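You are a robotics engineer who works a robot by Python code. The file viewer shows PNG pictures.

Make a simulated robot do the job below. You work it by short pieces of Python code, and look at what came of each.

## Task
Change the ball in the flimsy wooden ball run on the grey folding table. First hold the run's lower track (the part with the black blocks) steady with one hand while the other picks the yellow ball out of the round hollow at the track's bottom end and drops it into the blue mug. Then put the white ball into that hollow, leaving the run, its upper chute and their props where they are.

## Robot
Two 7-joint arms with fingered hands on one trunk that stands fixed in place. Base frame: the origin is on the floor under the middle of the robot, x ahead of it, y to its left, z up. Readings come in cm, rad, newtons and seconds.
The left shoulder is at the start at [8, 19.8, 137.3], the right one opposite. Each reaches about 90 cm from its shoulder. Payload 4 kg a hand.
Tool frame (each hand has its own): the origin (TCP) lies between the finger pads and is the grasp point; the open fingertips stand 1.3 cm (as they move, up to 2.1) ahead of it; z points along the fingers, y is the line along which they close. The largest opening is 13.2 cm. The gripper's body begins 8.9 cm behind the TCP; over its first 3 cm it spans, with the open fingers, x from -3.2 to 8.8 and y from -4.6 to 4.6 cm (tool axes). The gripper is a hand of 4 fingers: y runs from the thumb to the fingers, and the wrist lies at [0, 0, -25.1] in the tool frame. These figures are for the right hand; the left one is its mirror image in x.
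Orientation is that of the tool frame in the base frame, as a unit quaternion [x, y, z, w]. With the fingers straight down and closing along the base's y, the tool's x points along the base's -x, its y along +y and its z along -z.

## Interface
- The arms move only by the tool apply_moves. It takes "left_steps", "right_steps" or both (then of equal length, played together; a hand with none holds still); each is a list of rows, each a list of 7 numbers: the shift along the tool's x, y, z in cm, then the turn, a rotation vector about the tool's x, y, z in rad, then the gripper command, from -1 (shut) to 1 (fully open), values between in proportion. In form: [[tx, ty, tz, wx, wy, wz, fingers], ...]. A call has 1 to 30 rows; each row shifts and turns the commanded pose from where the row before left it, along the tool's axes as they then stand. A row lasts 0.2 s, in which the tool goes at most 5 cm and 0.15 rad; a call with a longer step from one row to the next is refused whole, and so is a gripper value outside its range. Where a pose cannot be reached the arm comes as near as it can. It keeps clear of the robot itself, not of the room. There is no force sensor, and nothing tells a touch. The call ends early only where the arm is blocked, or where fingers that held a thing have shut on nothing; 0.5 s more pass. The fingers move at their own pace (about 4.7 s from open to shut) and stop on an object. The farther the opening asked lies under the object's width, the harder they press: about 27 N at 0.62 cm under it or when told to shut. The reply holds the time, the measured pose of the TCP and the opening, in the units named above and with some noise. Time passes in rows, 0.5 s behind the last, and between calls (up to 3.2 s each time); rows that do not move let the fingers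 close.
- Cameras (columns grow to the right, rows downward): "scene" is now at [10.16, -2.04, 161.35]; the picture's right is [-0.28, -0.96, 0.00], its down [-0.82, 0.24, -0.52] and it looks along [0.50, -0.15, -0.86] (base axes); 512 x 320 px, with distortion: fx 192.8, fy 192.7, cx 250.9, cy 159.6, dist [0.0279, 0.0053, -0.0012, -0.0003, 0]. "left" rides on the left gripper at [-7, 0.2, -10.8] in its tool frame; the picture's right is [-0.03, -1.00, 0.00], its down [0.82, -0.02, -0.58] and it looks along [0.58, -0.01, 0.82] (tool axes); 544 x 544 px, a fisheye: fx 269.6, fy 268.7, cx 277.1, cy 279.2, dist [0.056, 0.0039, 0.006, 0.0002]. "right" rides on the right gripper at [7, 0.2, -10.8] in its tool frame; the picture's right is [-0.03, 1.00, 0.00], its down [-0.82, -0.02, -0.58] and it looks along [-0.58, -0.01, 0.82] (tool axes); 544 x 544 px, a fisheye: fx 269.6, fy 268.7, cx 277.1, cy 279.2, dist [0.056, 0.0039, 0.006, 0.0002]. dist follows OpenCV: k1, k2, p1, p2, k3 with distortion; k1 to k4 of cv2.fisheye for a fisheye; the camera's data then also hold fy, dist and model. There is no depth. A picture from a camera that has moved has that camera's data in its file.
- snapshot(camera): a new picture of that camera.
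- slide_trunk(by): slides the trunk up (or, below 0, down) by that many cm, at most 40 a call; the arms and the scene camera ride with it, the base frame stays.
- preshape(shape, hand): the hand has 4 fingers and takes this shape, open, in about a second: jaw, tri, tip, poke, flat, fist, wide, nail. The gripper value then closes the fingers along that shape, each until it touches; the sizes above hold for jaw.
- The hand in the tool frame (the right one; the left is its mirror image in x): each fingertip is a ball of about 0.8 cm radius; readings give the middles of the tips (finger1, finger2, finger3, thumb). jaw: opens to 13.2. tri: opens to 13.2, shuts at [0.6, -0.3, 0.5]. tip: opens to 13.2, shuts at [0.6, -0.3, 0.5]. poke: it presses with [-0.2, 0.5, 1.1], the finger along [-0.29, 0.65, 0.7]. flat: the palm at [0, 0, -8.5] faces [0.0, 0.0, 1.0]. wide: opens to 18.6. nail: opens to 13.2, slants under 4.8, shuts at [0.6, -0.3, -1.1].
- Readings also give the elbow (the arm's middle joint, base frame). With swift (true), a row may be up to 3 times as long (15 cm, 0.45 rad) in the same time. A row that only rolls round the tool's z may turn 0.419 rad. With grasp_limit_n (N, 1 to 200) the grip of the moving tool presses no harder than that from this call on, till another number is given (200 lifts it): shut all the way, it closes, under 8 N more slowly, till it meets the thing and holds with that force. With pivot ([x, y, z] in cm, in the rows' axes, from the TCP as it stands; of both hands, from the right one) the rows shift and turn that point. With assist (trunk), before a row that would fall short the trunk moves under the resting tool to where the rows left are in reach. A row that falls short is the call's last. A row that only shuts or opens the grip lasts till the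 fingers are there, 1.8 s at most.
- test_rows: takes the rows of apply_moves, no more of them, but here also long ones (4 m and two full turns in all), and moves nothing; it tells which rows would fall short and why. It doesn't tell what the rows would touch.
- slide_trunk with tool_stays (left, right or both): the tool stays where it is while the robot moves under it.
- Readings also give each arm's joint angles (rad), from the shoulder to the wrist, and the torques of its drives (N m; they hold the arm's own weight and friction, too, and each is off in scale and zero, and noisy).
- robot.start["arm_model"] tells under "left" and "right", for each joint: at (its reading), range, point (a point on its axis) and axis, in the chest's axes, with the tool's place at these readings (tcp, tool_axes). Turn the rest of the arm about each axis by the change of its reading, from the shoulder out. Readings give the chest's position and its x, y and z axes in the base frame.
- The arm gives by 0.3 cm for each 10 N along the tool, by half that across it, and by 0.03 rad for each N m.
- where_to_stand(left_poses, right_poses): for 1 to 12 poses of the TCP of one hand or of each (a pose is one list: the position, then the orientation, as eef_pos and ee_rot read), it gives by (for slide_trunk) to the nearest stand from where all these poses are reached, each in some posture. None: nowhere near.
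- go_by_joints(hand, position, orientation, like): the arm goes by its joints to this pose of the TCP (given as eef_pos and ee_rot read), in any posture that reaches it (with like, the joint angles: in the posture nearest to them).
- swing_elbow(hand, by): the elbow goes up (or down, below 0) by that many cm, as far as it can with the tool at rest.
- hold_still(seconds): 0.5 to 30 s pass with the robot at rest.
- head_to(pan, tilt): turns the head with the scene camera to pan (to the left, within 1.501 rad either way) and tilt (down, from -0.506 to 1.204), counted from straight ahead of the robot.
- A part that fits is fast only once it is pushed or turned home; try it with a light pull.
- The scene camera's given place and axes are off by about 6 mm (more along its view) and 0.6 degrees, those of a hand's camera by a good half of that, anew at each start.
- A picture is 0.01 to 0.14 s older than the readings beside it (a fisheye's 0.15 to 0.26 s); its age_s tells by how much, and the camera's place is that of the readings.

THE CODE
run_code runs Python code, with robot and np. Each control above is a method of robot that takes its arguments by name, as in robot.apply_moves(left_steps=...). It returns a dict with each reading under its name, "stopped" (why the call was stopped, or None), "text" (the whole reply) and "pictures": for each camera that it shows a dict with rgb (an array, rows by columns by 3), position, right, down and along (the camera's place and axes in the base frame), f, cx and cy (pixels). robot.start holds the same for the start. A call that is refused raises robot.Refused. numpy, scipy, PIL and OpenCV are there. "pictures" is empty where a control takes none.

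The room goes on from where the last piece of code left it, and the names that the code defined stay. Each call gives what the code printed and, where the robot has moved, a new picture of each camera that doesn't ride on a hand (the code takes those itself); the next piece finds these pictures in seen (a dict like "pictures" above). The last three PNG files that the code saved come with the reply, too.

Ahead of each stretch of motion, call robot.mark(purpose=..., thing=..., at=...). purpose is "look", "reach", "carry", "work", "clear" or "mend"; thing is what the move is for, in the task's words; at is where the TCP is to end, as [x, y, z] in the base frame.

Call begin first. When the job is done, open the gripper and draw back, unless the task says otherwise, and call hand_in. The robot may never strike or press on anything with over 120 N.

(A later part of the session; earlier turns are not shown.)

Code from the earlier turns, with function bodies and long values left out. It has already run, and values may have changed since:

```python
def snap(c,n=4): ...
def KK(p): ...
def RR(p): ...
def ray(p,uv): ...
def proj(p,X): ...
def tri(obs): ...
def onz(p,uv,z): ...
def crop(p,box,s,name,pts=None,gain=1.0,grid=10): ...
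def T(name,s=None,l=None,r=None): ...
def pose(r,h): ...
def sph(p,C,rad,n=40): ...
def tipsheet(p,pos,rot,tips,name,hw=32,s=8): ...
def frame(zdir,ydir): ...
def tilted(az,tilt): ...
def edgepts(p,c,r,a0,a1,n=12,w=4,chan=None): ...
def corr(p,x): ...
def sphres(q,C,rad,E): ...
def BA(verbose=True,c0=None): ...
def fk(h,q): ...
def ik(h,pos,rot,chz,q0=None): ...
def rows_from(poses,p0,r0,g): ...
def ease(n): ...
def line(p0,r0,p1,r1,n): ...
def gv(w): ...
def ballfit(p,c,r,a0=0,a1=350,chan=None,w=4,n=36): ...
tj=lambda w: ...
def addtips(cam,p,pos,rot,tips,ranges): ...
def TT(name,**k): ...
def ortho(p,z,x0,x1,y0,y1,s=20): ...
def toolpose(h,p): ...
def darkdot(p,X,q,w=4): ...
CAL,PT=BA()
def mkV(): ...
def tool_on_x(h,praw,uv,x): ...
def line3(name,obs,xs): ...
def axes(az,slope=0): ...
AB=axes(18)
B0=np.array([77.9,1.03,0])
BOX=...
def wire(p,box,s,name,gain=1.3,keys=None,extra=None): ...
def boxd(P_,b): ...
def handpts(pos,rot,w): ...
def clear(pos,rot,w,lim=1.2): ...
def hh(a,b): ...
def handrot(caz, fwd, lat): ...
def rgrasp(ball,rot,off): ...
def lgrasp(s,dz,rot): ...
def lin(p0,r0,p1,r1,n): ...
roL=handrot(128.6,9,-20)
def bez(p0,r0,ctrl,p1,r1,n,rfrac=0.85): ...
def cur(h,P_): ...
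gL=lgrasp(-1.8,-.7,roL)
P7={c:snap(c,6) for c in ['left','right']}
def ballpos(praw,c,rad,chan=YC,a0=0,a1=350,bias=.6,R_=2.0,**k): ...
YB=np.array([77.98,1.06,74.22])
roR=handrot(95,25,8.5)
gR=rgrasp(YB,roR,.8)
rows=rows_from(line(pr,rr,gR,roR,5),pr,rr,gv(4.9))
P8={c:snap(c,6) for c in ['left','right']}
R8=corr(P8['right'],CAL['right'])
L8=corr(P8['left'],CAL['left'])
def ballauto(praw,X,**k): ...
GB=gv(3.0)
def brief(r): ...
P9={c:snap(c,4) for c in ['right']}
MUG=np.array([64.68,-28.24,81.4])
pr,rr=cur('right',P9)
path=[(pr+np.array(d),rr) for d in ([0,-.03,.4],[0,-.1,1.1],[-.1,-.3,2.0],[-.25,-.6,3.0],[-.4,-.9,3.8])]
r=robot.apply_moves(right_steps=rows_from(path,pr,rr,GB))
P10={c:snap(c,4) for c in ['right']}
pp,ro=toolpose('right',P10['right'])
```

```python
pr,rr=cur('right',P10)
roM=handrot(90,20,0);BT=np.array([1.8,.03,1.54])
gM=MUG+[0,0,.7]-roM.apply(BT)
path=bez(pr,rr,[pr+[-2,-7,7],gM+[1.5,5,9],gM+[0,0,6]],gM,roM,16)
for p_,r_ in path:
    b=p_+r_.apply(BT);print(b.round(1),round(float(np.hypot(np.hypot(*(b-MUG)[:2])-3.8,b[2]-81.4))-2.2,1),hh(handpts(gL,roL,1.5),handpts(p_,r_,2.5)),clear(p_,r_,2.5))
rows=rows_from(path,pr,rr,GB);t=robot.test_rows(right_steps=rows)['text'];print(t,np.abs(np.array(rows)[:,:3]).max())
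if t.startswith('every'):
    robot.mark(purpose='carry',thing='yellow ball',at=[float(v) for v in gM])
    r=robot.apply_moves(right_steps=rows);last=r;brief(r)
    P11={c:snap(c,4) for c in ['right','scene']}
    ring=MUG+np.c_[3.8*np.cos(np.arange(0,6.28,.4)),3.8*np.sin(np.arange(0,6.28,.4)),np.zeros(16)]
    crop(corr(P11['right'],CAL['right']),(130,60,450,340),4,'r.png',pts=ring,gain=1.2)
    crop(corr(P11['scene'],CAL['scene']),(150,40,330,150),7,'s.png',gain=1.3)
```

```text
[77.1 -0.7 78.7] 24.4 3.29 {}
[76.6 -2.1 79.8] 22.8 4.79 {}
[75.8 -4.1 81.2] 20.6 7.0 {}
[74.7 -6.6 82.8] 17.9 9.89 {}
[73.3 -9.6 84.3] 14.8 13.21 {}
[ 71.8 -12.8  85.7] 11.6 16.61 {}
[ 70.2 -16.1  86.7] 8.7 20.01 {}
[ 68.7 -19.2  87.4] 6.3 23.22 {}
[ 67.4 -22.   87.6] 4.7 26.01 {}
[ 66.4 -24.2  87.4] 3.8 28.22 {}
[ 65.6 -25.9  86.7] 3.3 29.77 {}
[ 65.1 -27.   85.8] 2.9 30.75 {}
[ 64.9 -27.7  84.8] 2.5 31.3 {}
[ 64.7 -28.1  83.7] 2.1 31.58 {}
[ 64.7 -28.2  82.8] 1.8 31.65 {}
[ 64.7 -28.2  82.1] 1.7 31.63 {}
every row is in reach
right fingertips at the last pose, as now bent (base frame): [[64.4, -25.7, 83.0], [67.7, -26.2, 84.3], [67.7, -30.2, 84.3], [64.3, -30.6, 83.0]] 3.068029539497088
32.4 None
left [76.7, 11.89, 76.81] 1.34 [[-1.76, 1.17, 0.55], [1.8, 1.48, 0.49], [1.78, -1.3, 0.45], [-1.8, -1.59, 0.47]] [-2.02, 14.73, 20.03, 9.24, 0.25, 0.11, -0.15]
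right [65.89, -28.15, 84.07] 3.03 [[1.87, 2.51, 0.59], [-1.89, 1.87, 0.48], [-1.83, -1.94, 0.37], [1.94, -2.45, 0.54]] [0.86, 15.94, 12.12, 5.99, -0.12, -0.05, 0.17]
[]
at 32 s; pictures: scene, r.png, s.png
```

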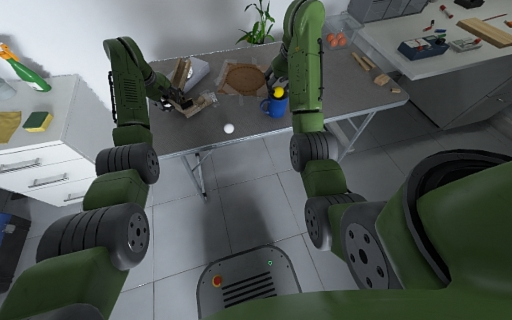

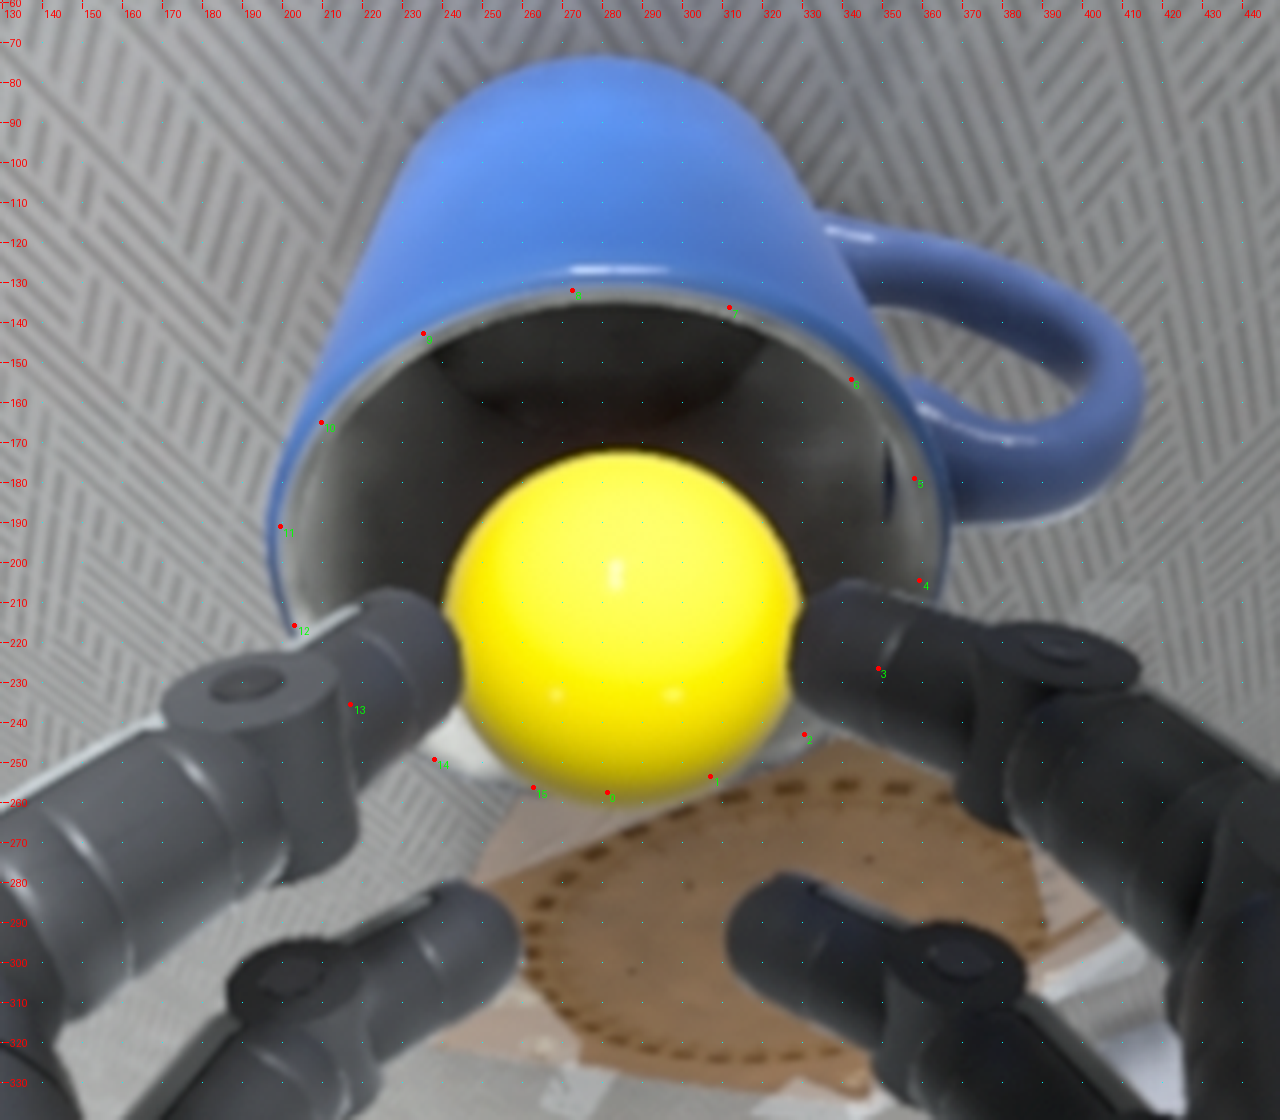

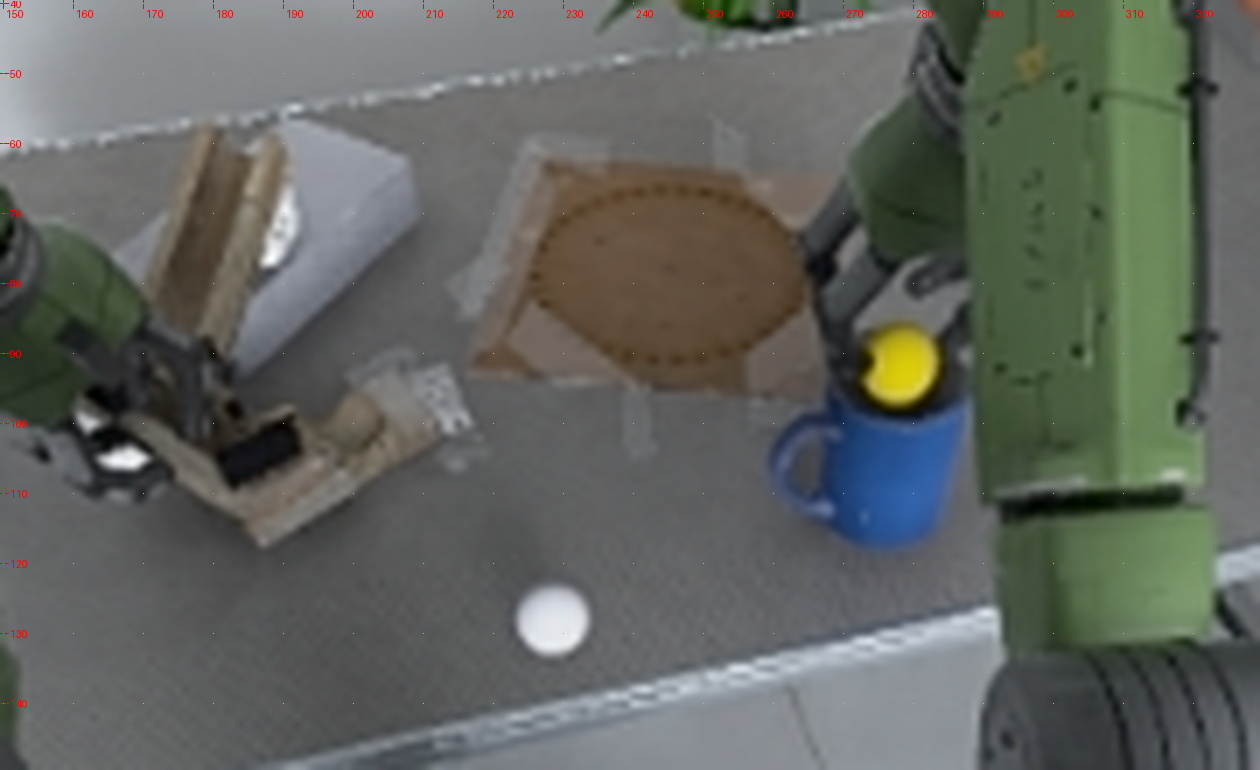

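```python
robot.mark(purpose='clear',thing='yellow ball (drop into the blue mug)',at=[float(v) for v in gM])
GO=gv(5.2)
r=robot.apply_moves(right_steps=[[0,0,0,0,0,0,GO]]);last=r;brief(r)
P12={c:snap(c,4) for c in ['right','scene']}
crop(P12['right'],(130,30,544,340),3,'r.png',gain=1.3)
```

```text
33.8 None
left [76.7, 11.89, 76.81] 1.34 [[-1.76, 1.17, 0.55], [1.8, 1.48, 0.49], [1.78, -1.3, 0.45], [-1.8, -1.59, 0.47]] [-1.88, 14.71, 19.68, 9.11, 0.27, 0.11, -0.13]
right [65.89, -28.14, 84.07] 5.1 [[1.85, 3.45, 0.6], [-1.75, 3.31, 0.47], [-1.83, -3.39, 0.52], [1.92, -3.4, 0.53]] [0.85, 15.59, 12.11, 6.35, -0.12, -0.08, 0.15]
[]
at 34 s; pictures: scene, r.png
```

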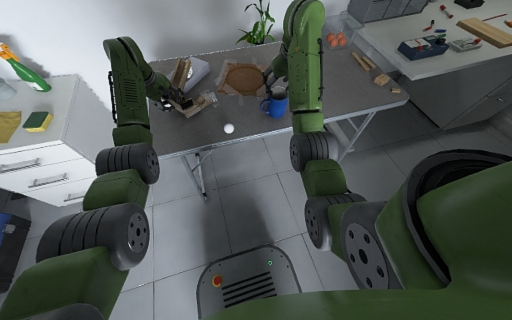

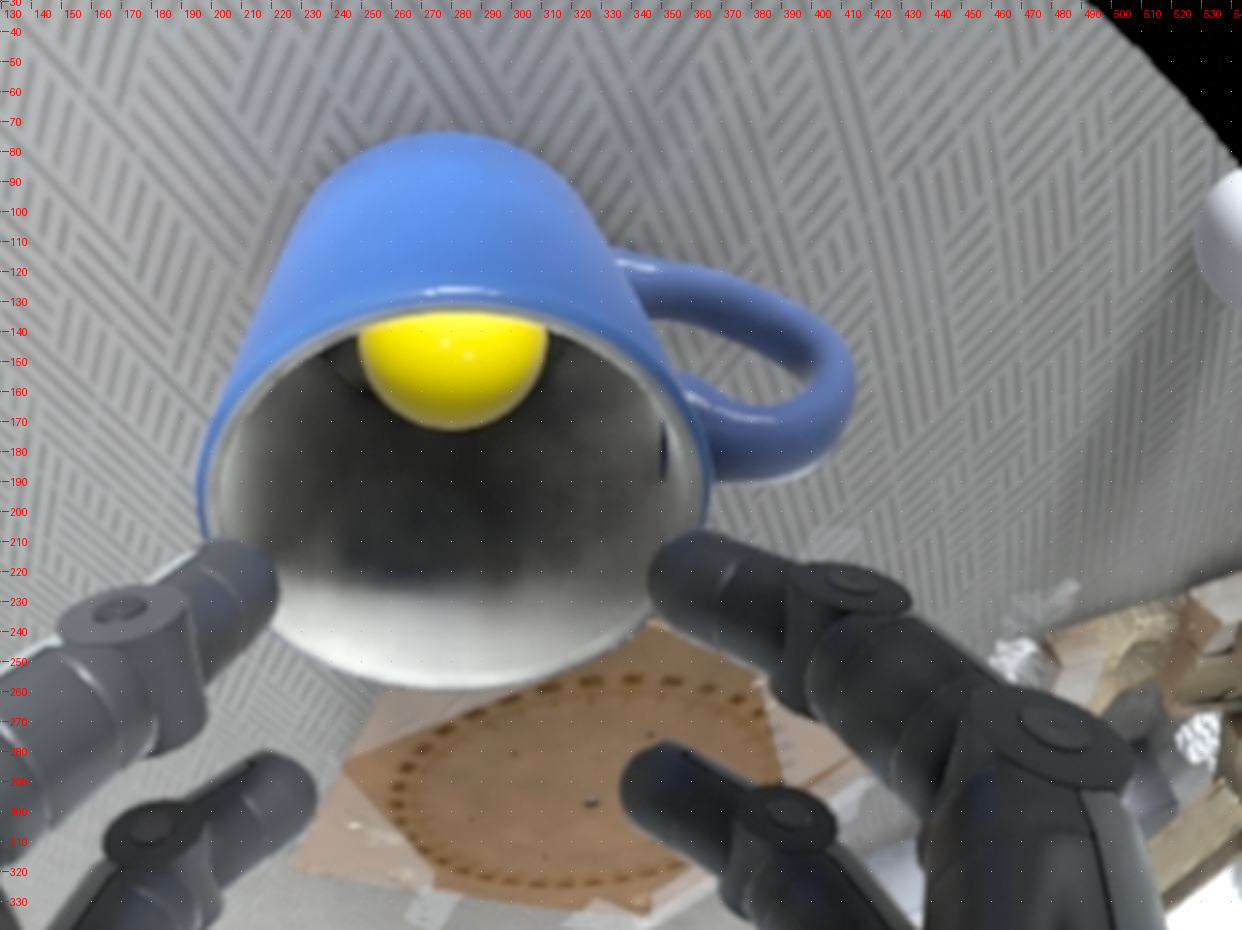

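```python
WB=np.array([59.66,-7.33,74.03])
pr,rr=cur('right',P12)
roW=handrot(95,20,0);gW=rgrasp(WB,roW,.65);preW=gW+[-.3,-.2,3.6]
path=bez(pr,rr,[pr+[-.5,1,5],pr+[-3,13,4],preW+[0,-1.5,6]],preW,roW,12)
BOX['mug']=(np.array([64.68,-28.24,72]),axes(0),[-4,-4,0],[4,8,9.5])
for p_,r_ in path: print(p_.round(1),clear(p_,r_,3.4,lim=3))
rows=rows_from(path,pr,rr,GO);t=robot.test_rows(right_steps=rows)['text'];print(t,np.abs(np.array(rows)[:,:3]).max())
if t.startswith('every'):
    robot.mark(purpose='reach',thing='white ball',at=[float(v) for v in gW])
    r=robot.apply_moves(right_steps=rows);last=r;brief(r)
    P13={c:snap(c,6) for c in ['right','scene','left']}
    print(ballauto(P13['right'],WB,w=7,chan=None))
    q=corr(P13['right'],CAL['right']);crop(q,(130,60,450,340),4,'r.png',pts=sph(q,WB,2,12))
```

```text
[ 65.7 -27.8  85. ] {'mug': 1.55}
[ 65.5 -27.   85.9] {'mug': 2.51}
[ 65.1 -25.4  86.8] {}
[ 64.5 -23.   87.3] {}
[ 63.8 -20.1  87.4] {}
[ 63.  -16.9  86.9] {}
[ 62.2 -13.9  86. ] {}
[ 61.5 -11.4  84.7] {}
[61.1 -9.6 83.2] {}
[60.8 -8.4 81.7] {}
[60.7 -7.7 80.3] {}
[60.7 -7.4 79.3] {}
every row is in reach
right fingertips at the last pose, as now bent (base frame): [[58.9, -4.3, 78.1], [62.3, -4.1, 79.3], [62.9, -10.7, 79.3], [59.4, -11.0, 78.1]] 3.2105953829158493
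36.7 None
left [76.7, 11.9, 76.81] 1.35 [[-1.76, 1.17, 0.55], [1.8, 1.48, 0.49], [1.78, -1.3, 0.45], [-1.8, -1.59, 0.47]] [-0.61, 14.75, 19.27, 8.74, -0.07, -0.07, -0.11]
right [60.67, -7.52, 79.11] 5.11 [[1.85, 3.45, 0.6], [-1.75, 3.31, 0.47], [-1.88, -3.42, 0.5], [1.92, -3.4, 0.53]] [1.12, 12.9, 12.51, 6.71, -0.22, -0.09, 0.12]
[]
(array([59.53, -7.37, 74.1 ]), array([2.7 , 0.17, 4.34]), array([285.9, 182.3]), np.float64(1.41))
at 37 s; pictures: scene, r.png
```

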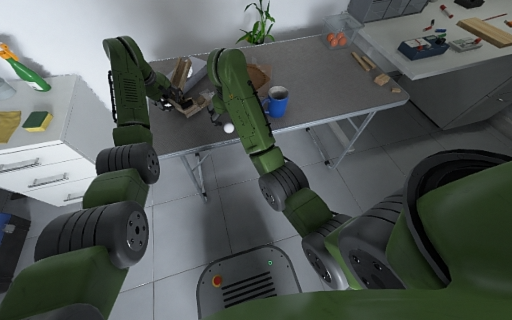

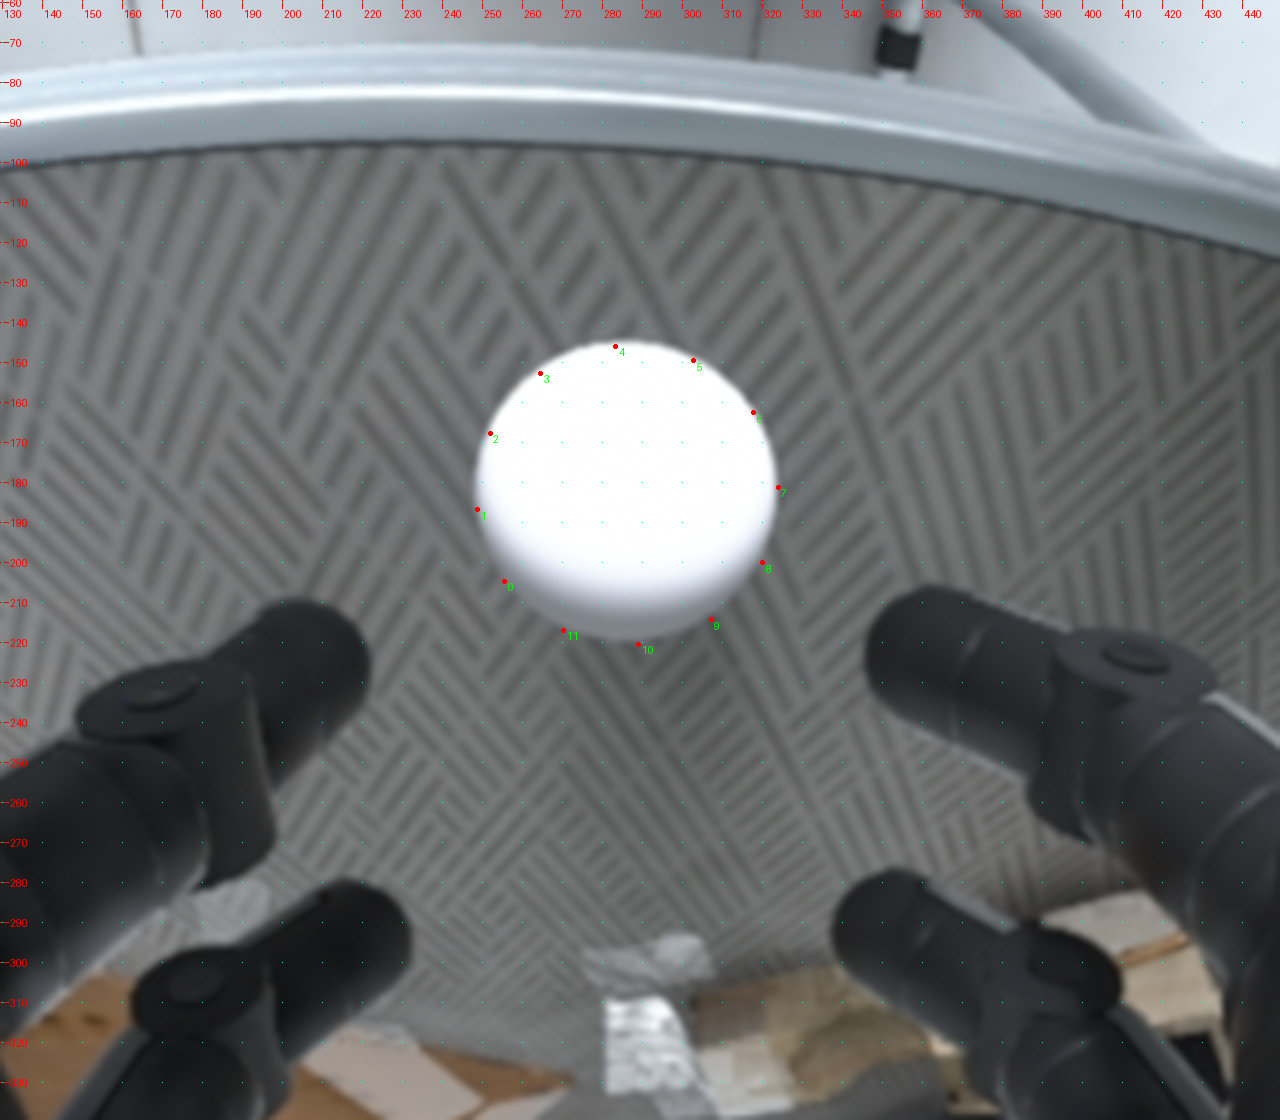

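```python
WB=np.array([59.57,-7.36,74.05]);gW=WB-roW.apply([1.85,0,1.15])
pr,rr=toolpose('right',P13['right'])
r=robot.apply_moves(right_steps=rows_from(line(pr,rr,gW,roW,5),pr,rr,GO));last=r;brief(r)
P14={c:snap(c,6) for c in ['right']}
print(ballauto(P14['right'],WB,w=6,chan=None,a0=-210,a1=30,bias=0))
q=corr(P14['right'],CAL['right']);crop(q,(150,110,450,340),4,'r.png',pts=sph(q,WB,2,12))
```

```text
38.0 None
left [76.7, 11.9, 76.81] 1.35 [[-1.76, 1.17, 0.55], [1.8, 1.48, 0.49], [1.78, -1.3, 0.45], [-1.8, -1.59, 0.47]] [-0.68, 14.81, 19.52, 9.1, -0.09, -0.01, -0.14]
right [60.9, -7.3, 75.97] 5.11 [[1.85, 3.45, 0.6], [-1.75, 3.31, 0.47], [-1.88, -3.42, 0.5], [1.92, -3.4, 0.53]] [0.7, 12.61, 12.41, 6.93, -0.14, -0.24, 0.18]
[]
(array([59.69, -7.4 , 73.63]), array([1.91, 0.05, 1.67]), array([285.5, 214.1]), np.float64(0.19))
at 38 s; pictures: scene, r.png
```

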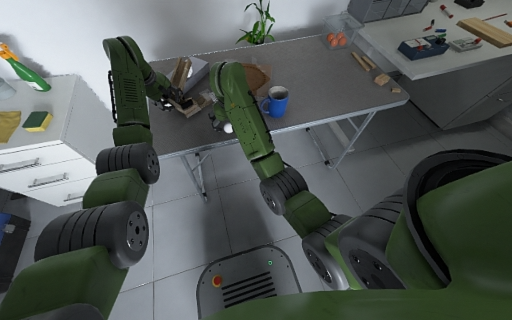

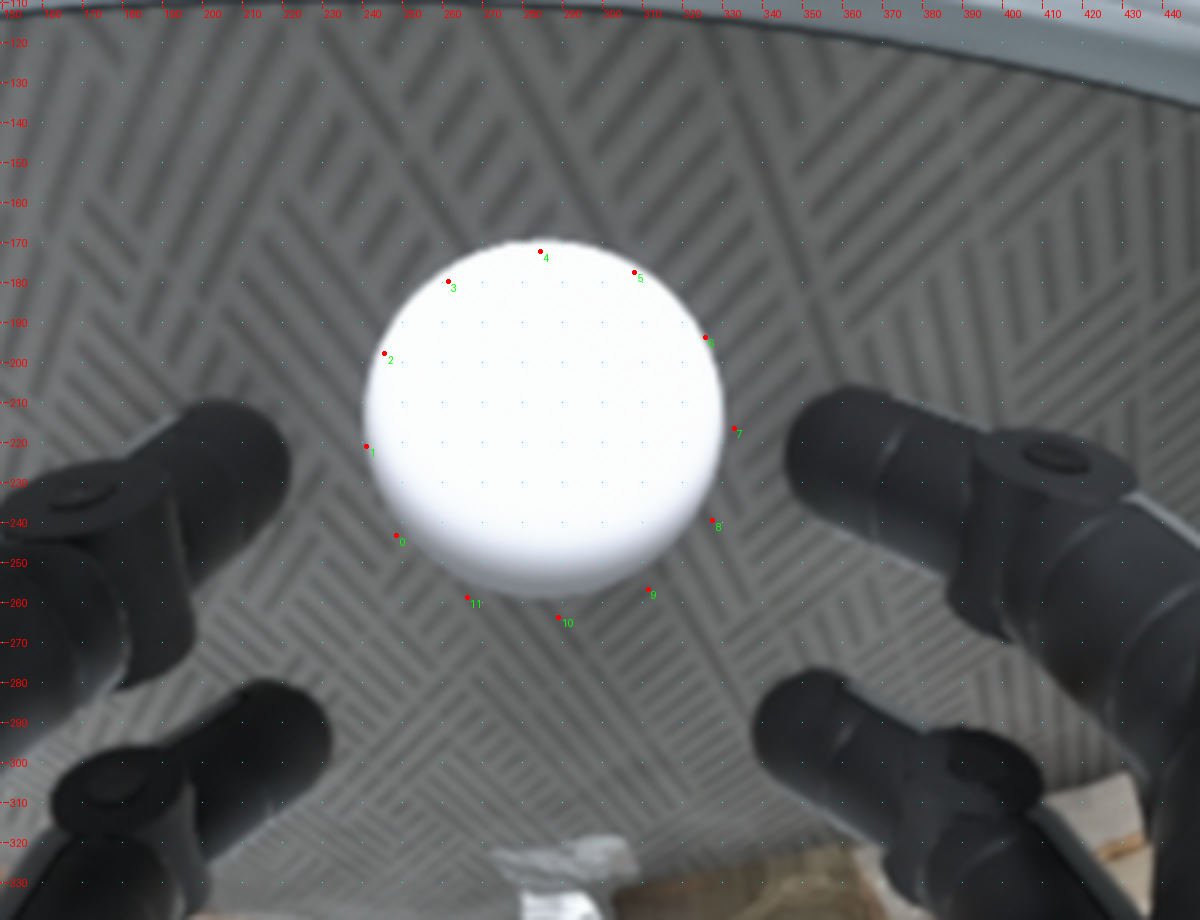

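```python
GB2=gv(3.2)
r=robot.apply_moves(right_steps=[[.05,.03,.4,0,0,0,GO],[0,0,0,0,0,0,GB2]],grasp_limit_n=5);last=r;brief(r)
P15={c:snap(c,6) for c in ['right']}
print(ballauto(P15['right'],WB,w=6,chan=None,a0=-170,a1=-10,bias=0))
q=corr(P15['right'],CAL['right']);crop(q,(150,110,450,340),4,'r.png')
```

```text
39.5 None
left [76.7, 11.9, 76.81] 1.35 [[-1.76, 1.17, 0.55], [1.8, 1.48, 0.49], [1.78, -1.3, 0.45], [-1.8, -1.59, 0.47]] [-0.48, 14.48, 19.76, 8.92, -0.1, 0.01, -0.11]
right [61.03, -7.26, 75.6] 3.37 [[1.83, 2.64, 0.48], [-1.77, 1.91, 0.34], [-1.83, -1.73, 0.42], [1.9, -2.49, 0.49]] [0.86, 13.23, 12.16, 6.66, -0.2, -0.2, 0.14]
[]
(array([59.67, -7.31, 74.2 ]), array([1.8 , 0.02, 0.86]), array([285.3, 223.3]), np.float64(0.09))
at 39 s; pictures: scene, r.png
```

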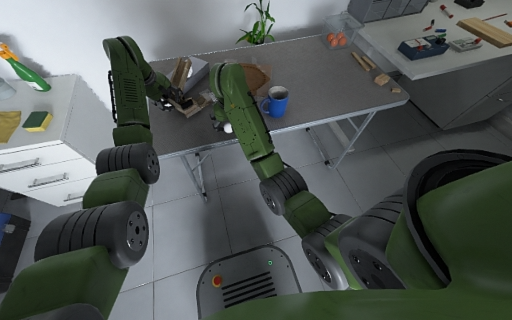

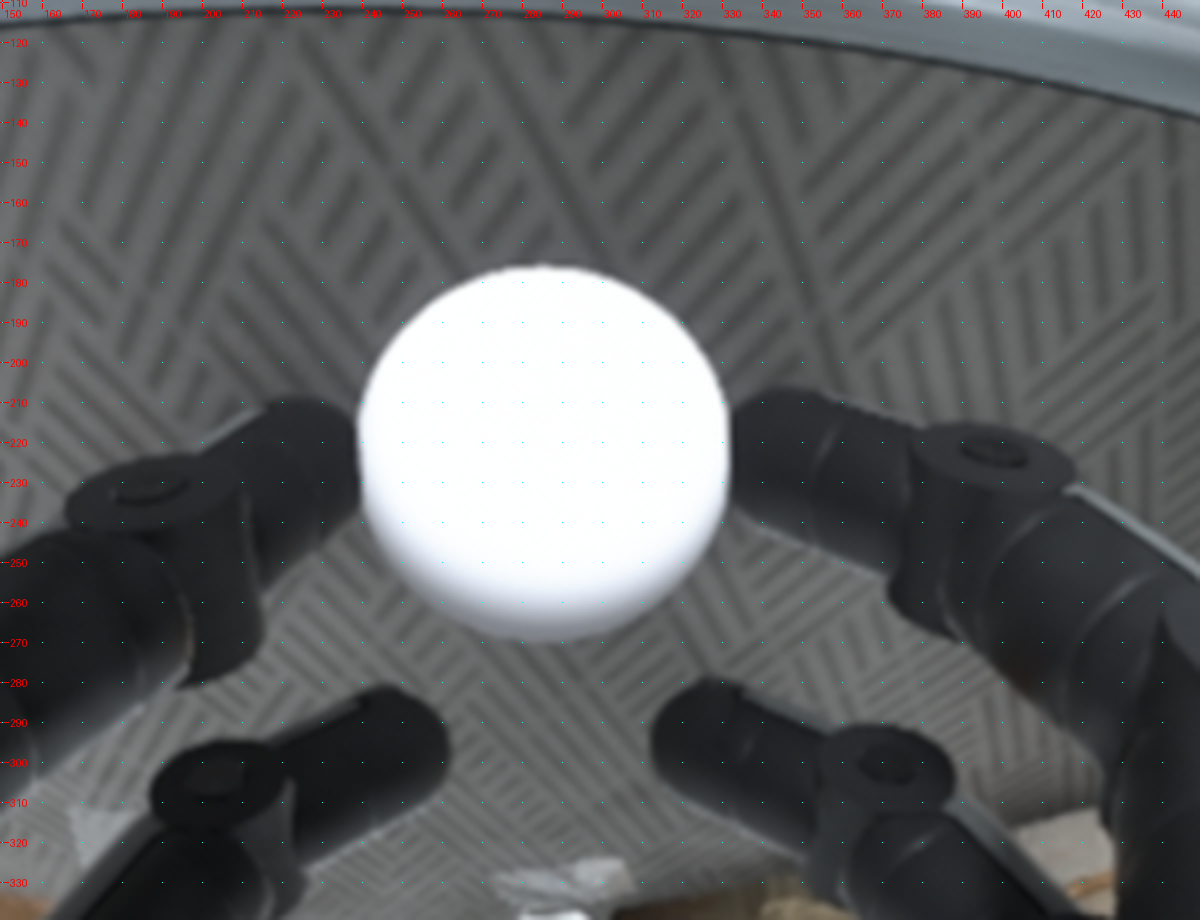

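```python
pr,rr=cur('right',P15)
gP=np.array([79.17,0.92,76.28]);preP=gP+[-.35,-.7,3.2]
path=bez(pr,rr,[pr+[0,0,6],preP+[-5,-4,5],preP+[-.6,-1,2.5]],preP,roR,13)
for p_,r_ in path:
    b=p_+r_.apply([1.78,0,1.1]);print(b.round(1),round(min(boxd(b[None],x)[0] for x in BOX.values())-2,1),clear(p_,r_,2.6,lim=2.5),hh(handpts(gL,roL,1.5),handpts(p_,r_,2.6)))
rows=rows_from(path,pr,rr,GB2);t=robot.test_rows(right_steps=rows_from(path+lin(preP,roR,gP,roR,3),pr,rr,GB2))['text'];print(t,np.abs(np.array(rows)[:,:3]).max())
if t.startswith('every'):
    robot.mark(purpose='carry',thing='white ball',at=[float(v) for v in gP])
    r=robot.apply_moves(right_steps=rows);last=r;brief(r)
    P16={c:snap(c,6) for c in ['right']}
    pp,ro=toolpose('right',P16['right']);print(pp,preP)
    print(ballauto(P16['right'],pp+ro.apply([1.78,0,1.1]),w=6,chan=None,a0=-170,a1=-10,bias=0))
    wire(corr(P16['right'],CAL['right']),(150,80,450,340),4,'r.png',keys=['plate','b1','railfar'])
```

```text
[59.9 -7.3 74.8] 11.0 {} 15.98
[60.4 -7.1 76.1] 11.1 {} 15.31
[61.6 -6.8 77.4] 11.5 {} 14.05
[63.5 -6.2 78.7] 10.8 {} 12.27
[65.9 -5.3 79.7] 9.0 {} 10.17
[68.7 -4.3 80.4] 7.2 {} 8.01
[71.3 -3.3 80.6] 5.8 {} 6.16
[73.6 -2.2 80.5] 4.4 {} 4.84
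[75.4 -1.3 80. ] 3.6 {} 4.02
[76.5 -0.6 79.3] 3.3 {} 3.14
[77.2 -0.1 78.7] 3.0 {'b1': 2.47} 2.52
[77.5  0.2 78.1] 2.5 {'b1': 2.19, 'chute': 2.45} 2.14
[77.7  0.4 77.8] 2.2 {'b1': 1.99, 'chute': 2.12, 'lip': 2.46} 1.95
every row is in reach
right fingertips at the last pose, as now bent (base frame): [[77.6, 3.5, 75.3], [80.9, 2.8, 76.8], [81.2, -0.7, 76.3], [78.0, -1.5, 74.5]] 2.8173390813039685
42.6 None
left [76.7, 11.91, 76.81] 1.35 [[-1.76, 1.17, 0.55], [1.73, 1.35, 0.48], [1.78, -1.3, 0.45], [-1.86, -1.57, 0.44]] [-0.06, 14.69, 19.33, 8.67, -0.17, -0.17, -0.1]
right [78.82, 0.31, 79.19] 3.2 [[1.77, 2.43, 0.43], [-1.86, 2.38, 0.53], [-1.85, -2.41, 0.57], [1.92, -2.39, 0.6]] [1.2, 20.78, 13.82, 7.7, -0.1, -0.22, 0.13]
[]
[78.92554493  0.38943799 79.33291843] [78.82  0.22 79.48]
(array([78.33,  0.63, 76.89]), array([ 1.55, -0.06,  1.99]), array([282.9, 218.9]), np.float64(3.02))
at 43 s; pictures: scene, r.png
```

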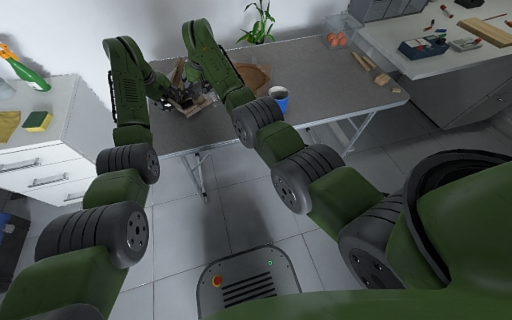

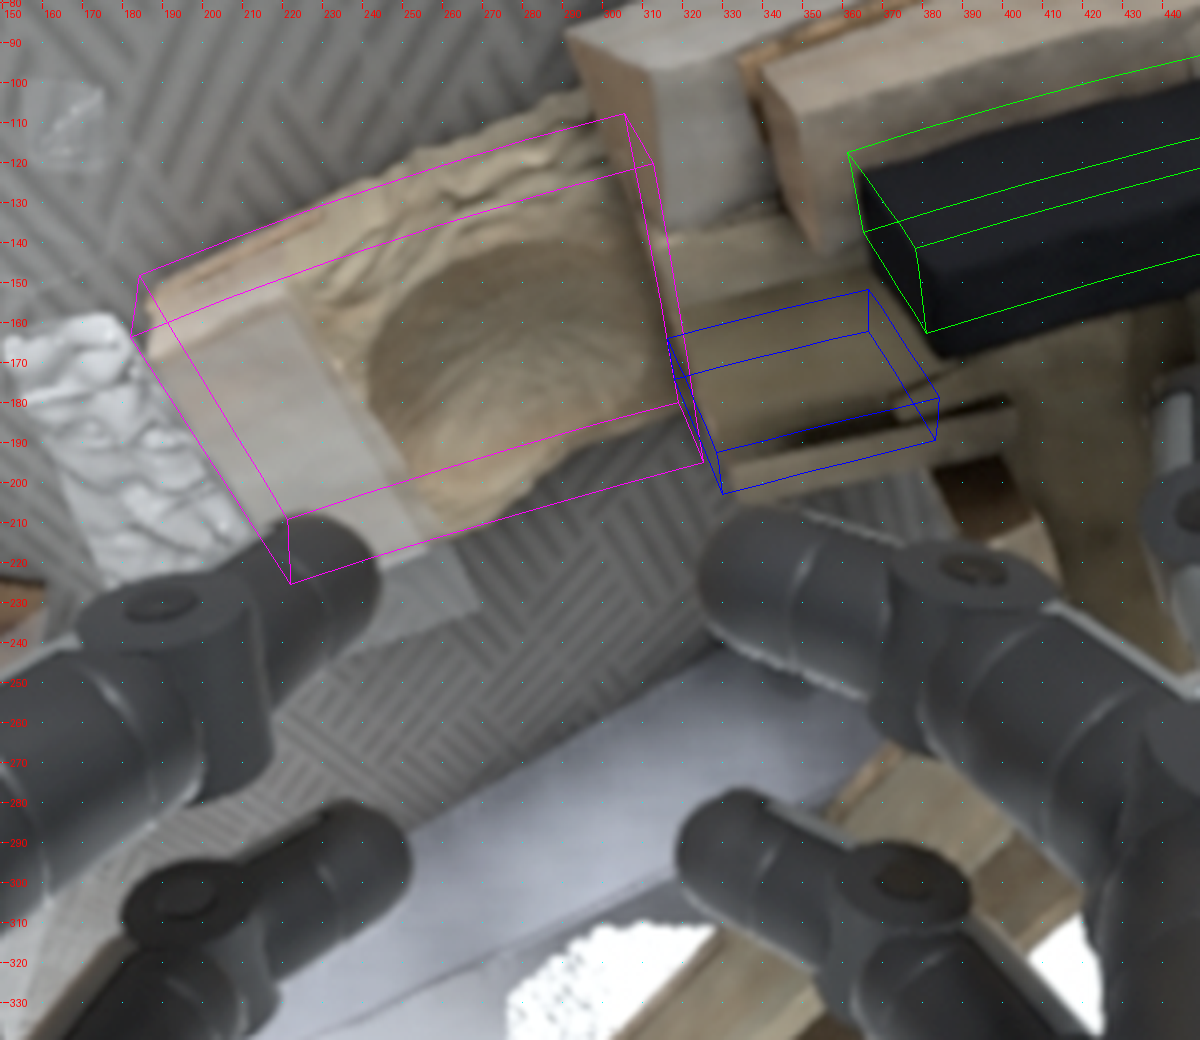

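```python
print(last['text'])
P16={c:snap(c,6) for c in ['right','left','scene']}
crop(P16['scene'],(0,0,512,320),3,'s.png',gain=1.4,grid=50)
crop(P16['left'],(0,0,544,544),2,'l.png',gain=1.2,grid=50)
crop(P16['right'],(0,0,544,544),2,'r.png',gain=1.1,grid=50)
```

```text
t: 42.6
left_eef_pos: [76.7, 11.91, 76.81]
left_ee_rot: [-0.335, 0.923, -0.137, 0.13]
left_opening: 1.35
left_shape: jaw
left_fingertips: [[-1.76, 1.17, 0.55], [1.73, 1.35, 0.48], [1.78, -1.3, 0.45], [-1.86, -1.57, 0.44]]
left_joint angles: [-0.063, 1.004, 0.045, 0.915, 2.644, 1.962, -1.419]
left_joint torques: [-0.06, 14.69, 19.33, 8.67, -0.17, -0.17, -0.1]
left_elbow: [38.56, 18.05, 92.05]
right_eef_pos: [78.82, 0.31, 79.19]
right_ee_rot: [-0.028, 0.974, 0.08, 0.209]
right_opening: 3.2
right_shape: tip
right_fingertips: [[1.77, 2.43, 0.43], [-1.86, 2.38, 0.53], [-1.85, -2.41, 0.57], [1.92, -2.39, 0.6]]
right_joint angles: [-0.257, 1.086, 0.192, 0.572, 2.693, 1.677, 1.264]
right_joint torques: [1.2, 20.78, 13.82, 7.7, -0.1, -0.22, 0.13]
right_elbow: [38.75, -11.56, 97.22]
right joints allow a turn about the tool's z of: [1.745, -4.363]
trunk travel left (down, up): [-47.4, 36.6]
chest position: [0.52, 0.01, 106.36]
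chest axes: [[1.0, 0.0, -0.0042], [0.0, 1.0, -0.0003], [0.0042, 0.0003, 1.0]]
head pan, tilt: [-0.288, 1.025]
at 43 s; pictures: s.png, l.png, r.png
```

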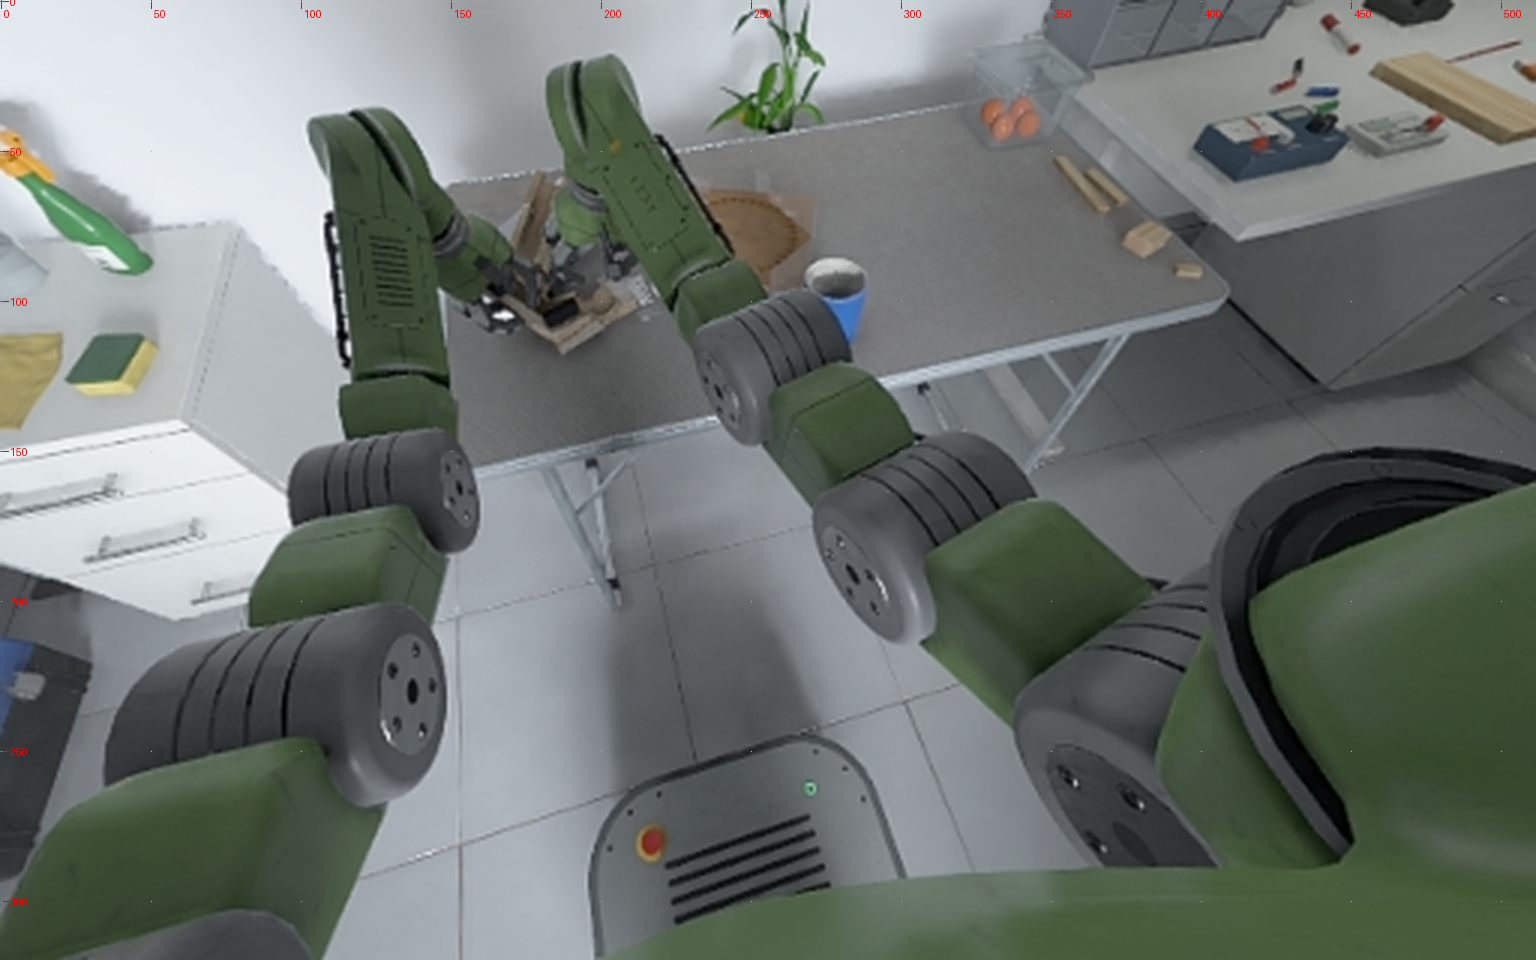

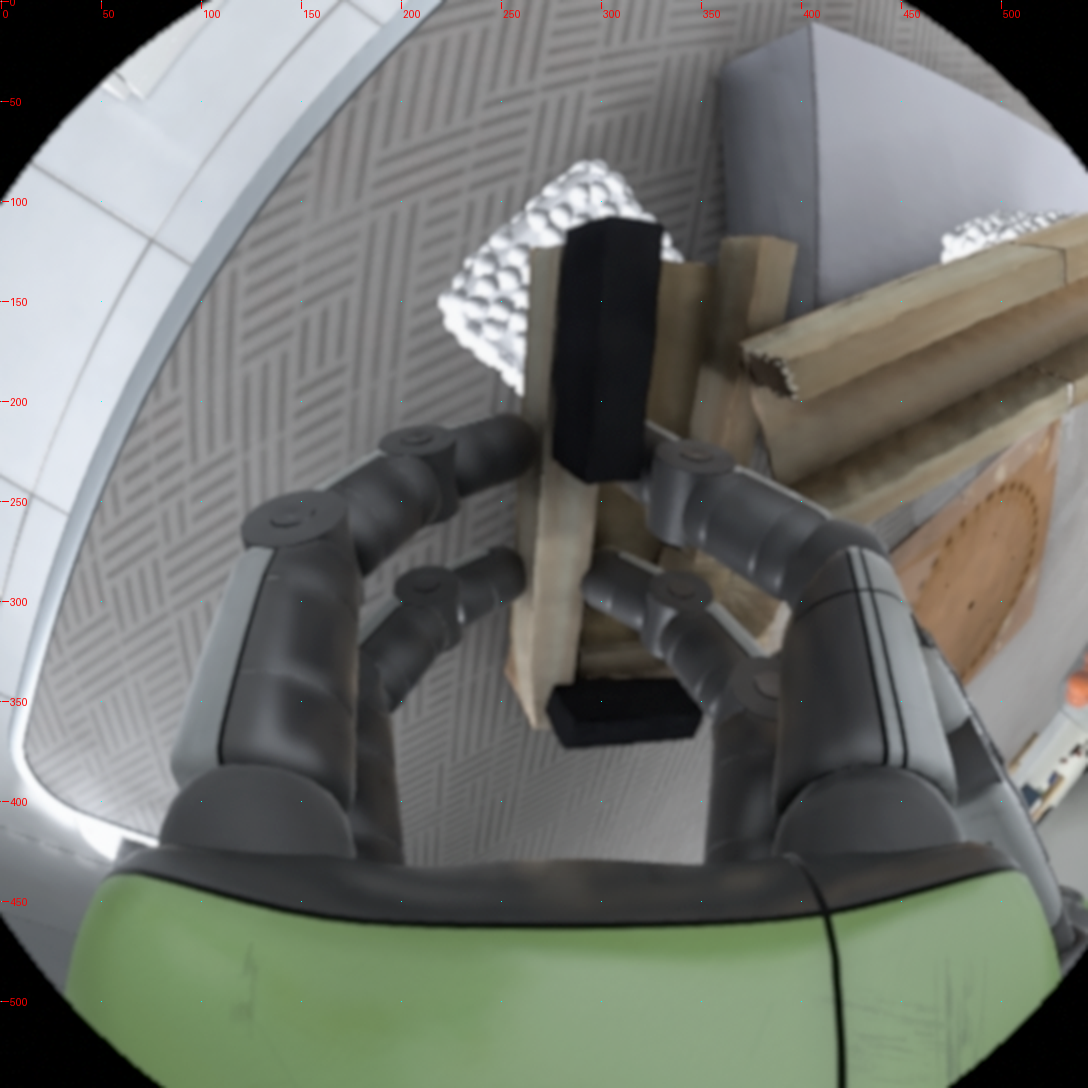

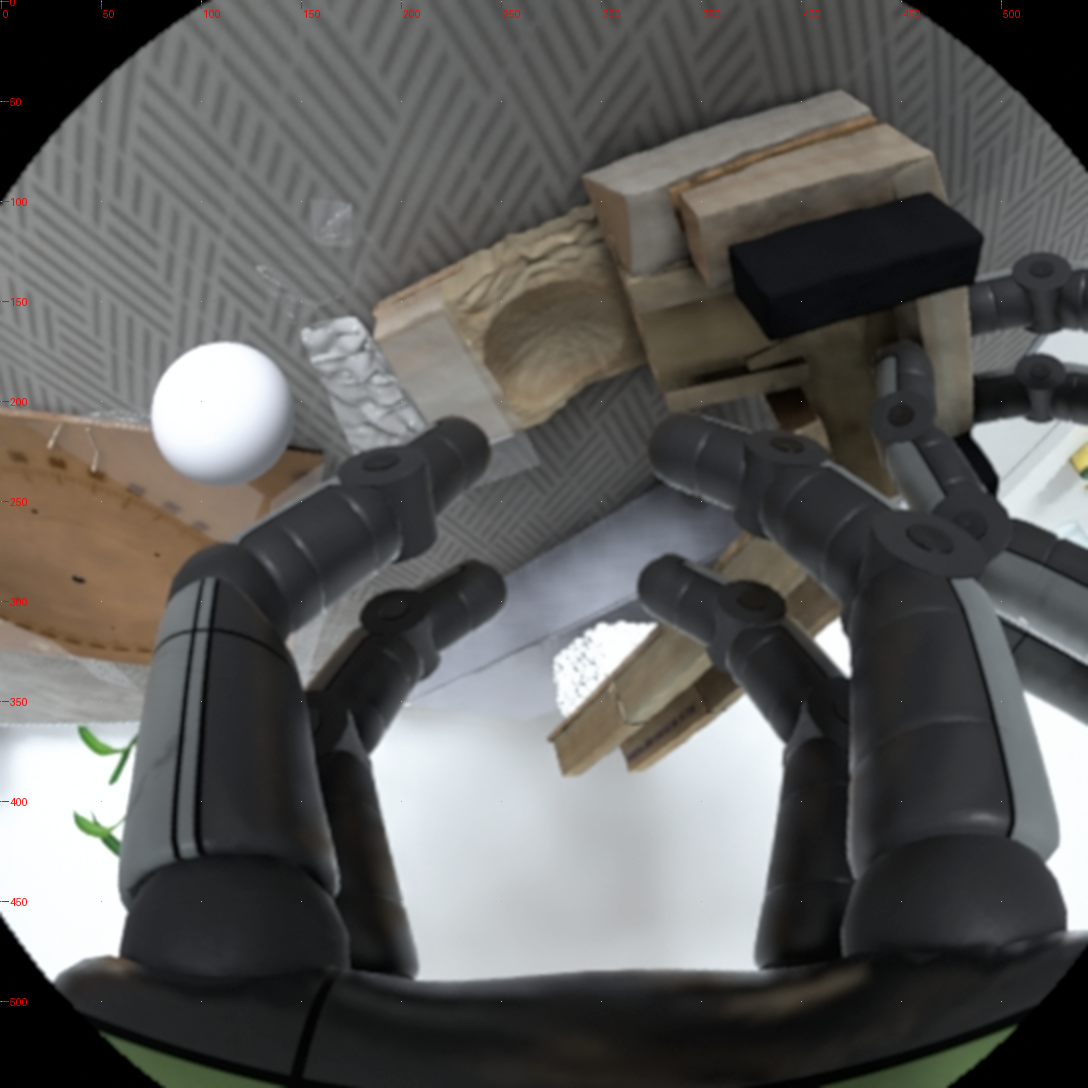

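```python
P17={c:snap(c,6) for c in ['right']}
for P_ in (P16,P17): print(ballpos(P_['right'],(110.5,206),35.5,chan=None,w=5,bias=.3))
R17=corr(P17['right'],CAL['right']);print(onz(R17,(110.5,206),74.03))
crop(P17['right'],(170,90,350,240),7,'r.png')
for z in [72.5,73,73.5]:
    print(z,[((onz(R17,u,z)-YB)@AB)[:2].round(2).tolist() for u in [(283,139),(255,148),(241,172),(246,188),(303,141),(310,160),(295,186),(280,197),(272,210)]])
BOX['plate']=(B0,AB,[-2.3,-4.6,72],[2.95,-2.5,73.8]);BOX['mid']=(B0,AB,[-2.3,-2.5,72],[2.5,2.2,73.4])
BOX['floorB']=(B0,AB,[-2.4,1.95,72],[2.45,8,74.35]);BOX['basenear']=(B0,AB,[-4.4,1.85,72],[-2.1,8.2,74.65])
HL=handpts(gL,roL,1.5)
def rot2(az,tilt,caz):
    a=np.radians(az);t=np.radians(tilt);c=np.radians(caz)
    return frame([np.cos(a)*np.sin(t),np.sin(a)*np.sin(t),-np.cos(t)],[np.cos(c),np.sin(c),0])
need={'plate':.05,'mid':.05,'floorB':.05,'railfar':.1,'basenear':.1}
res=[]
for az,tilt in [(5,24),(18,23),(30,24),(40,25.5)]:
    for caz in range(20,220,10):
        ro=rot2(az,tilt,caz)
        for dz in np.arange(0,4,.05):
            p=YB+[0,0,dz]-ro.apply([0,0,1.0]);ok=True
            for w in (2.0,2.6):
                Pn,Rr,_=handpts(p,ro,w)
                if any((boxd(Pn,b)-Rr).min()<need.get(k,.4) for k,b in BOX.items()): ok=False;break
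            if ok: break
        res.append((round(dz,2),az,tilt,caz,hh(HL,handpts(p,ro,2.6))))
for x in sorted(res)[:20]: print(x)
```

```text
(array([78.96, -8.59, 73.89]), array([ 2.43, -9.63,  3.4 ]), array([110.8, 206. ]), np.float64(1.47))
(array([78.95, -8.59, 73.9 ]), array([ 2.43, -9.63,  3.4 ]), array([110.7, 205.9]), np.float64(1.46))
[78.84 -8.52 74.03]
72.5 [[-1.19, 0.61], [-1.17, -0.98], [0.09, -2.22], [1.36, -2.36], [-0.71, 1.63], [0.69, 1.8], [2.36, 0.55], [2.92, -0.57], [3.87, -1.36]]
73 [[-1.5, 0.58], [-1.48, -0.93], [-0.27, -2.13], [0.95, -2.25], [-1.05, 1.57], [0.31, 1.73], [1.91, 0.54], [2.45, -0.54], [3.36, -1.3]]
73.5 [[-1.81, 0.57], [-1.79, -0.89], [-0.63, -2.04], [0.54, -2.16], [-1.37, 1.51], [-0.08, 1.67], [1.46, 0.52], [1.98, -0.51], [2.86, -1.24]]
(np.float64(0.6), 18, 23, 50, 0.86)
(np.float64(0.6), 18, 23, 60, 0.58)
(np.float64(0.65), 5, 24, 50, 0.28)
(np.float64(0.65), 18, 23, 40, 1.44)
(np.float64(0.65), 18, 23, 70, 0.68)
(np.float64(0.65), 30, 24, 60, 1.09)
(np.float64(0.7), 5, 24, 40, 0.8)
(np.float64(0.7), 30, 24, 50, 1.4)
(np.float64(0.7), 30, 24, 70, 1.15)
(np.float64(0.75), 5, 24, 60, 0.09)
(np.float64(0.75), 40, 25.5, 60, 1.59)
(np.float64(0.8), 40, 25.5, 70, 1.59)
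(np.float64(0.9), 5, 24, 70, 0.26)
(np.float64(0.9), 30, 24, 40, 2.03)
(np.float64(0.95), 40, 25.5, 50, 1.94)
(np.float64(1.1), 40, 25.5, 40, 2.62)
(np.float64(1.65), 5, 24, 80, 0.62)
(np.float64(1.65), 40, 25.5, 20, 4.05)
(np.float64(1.65), 40, 25.5, 30, 3.4)
(np.float64(1.65), 40, 25.5, 200, 4.05)
at 43 s; pictures: r.png
```

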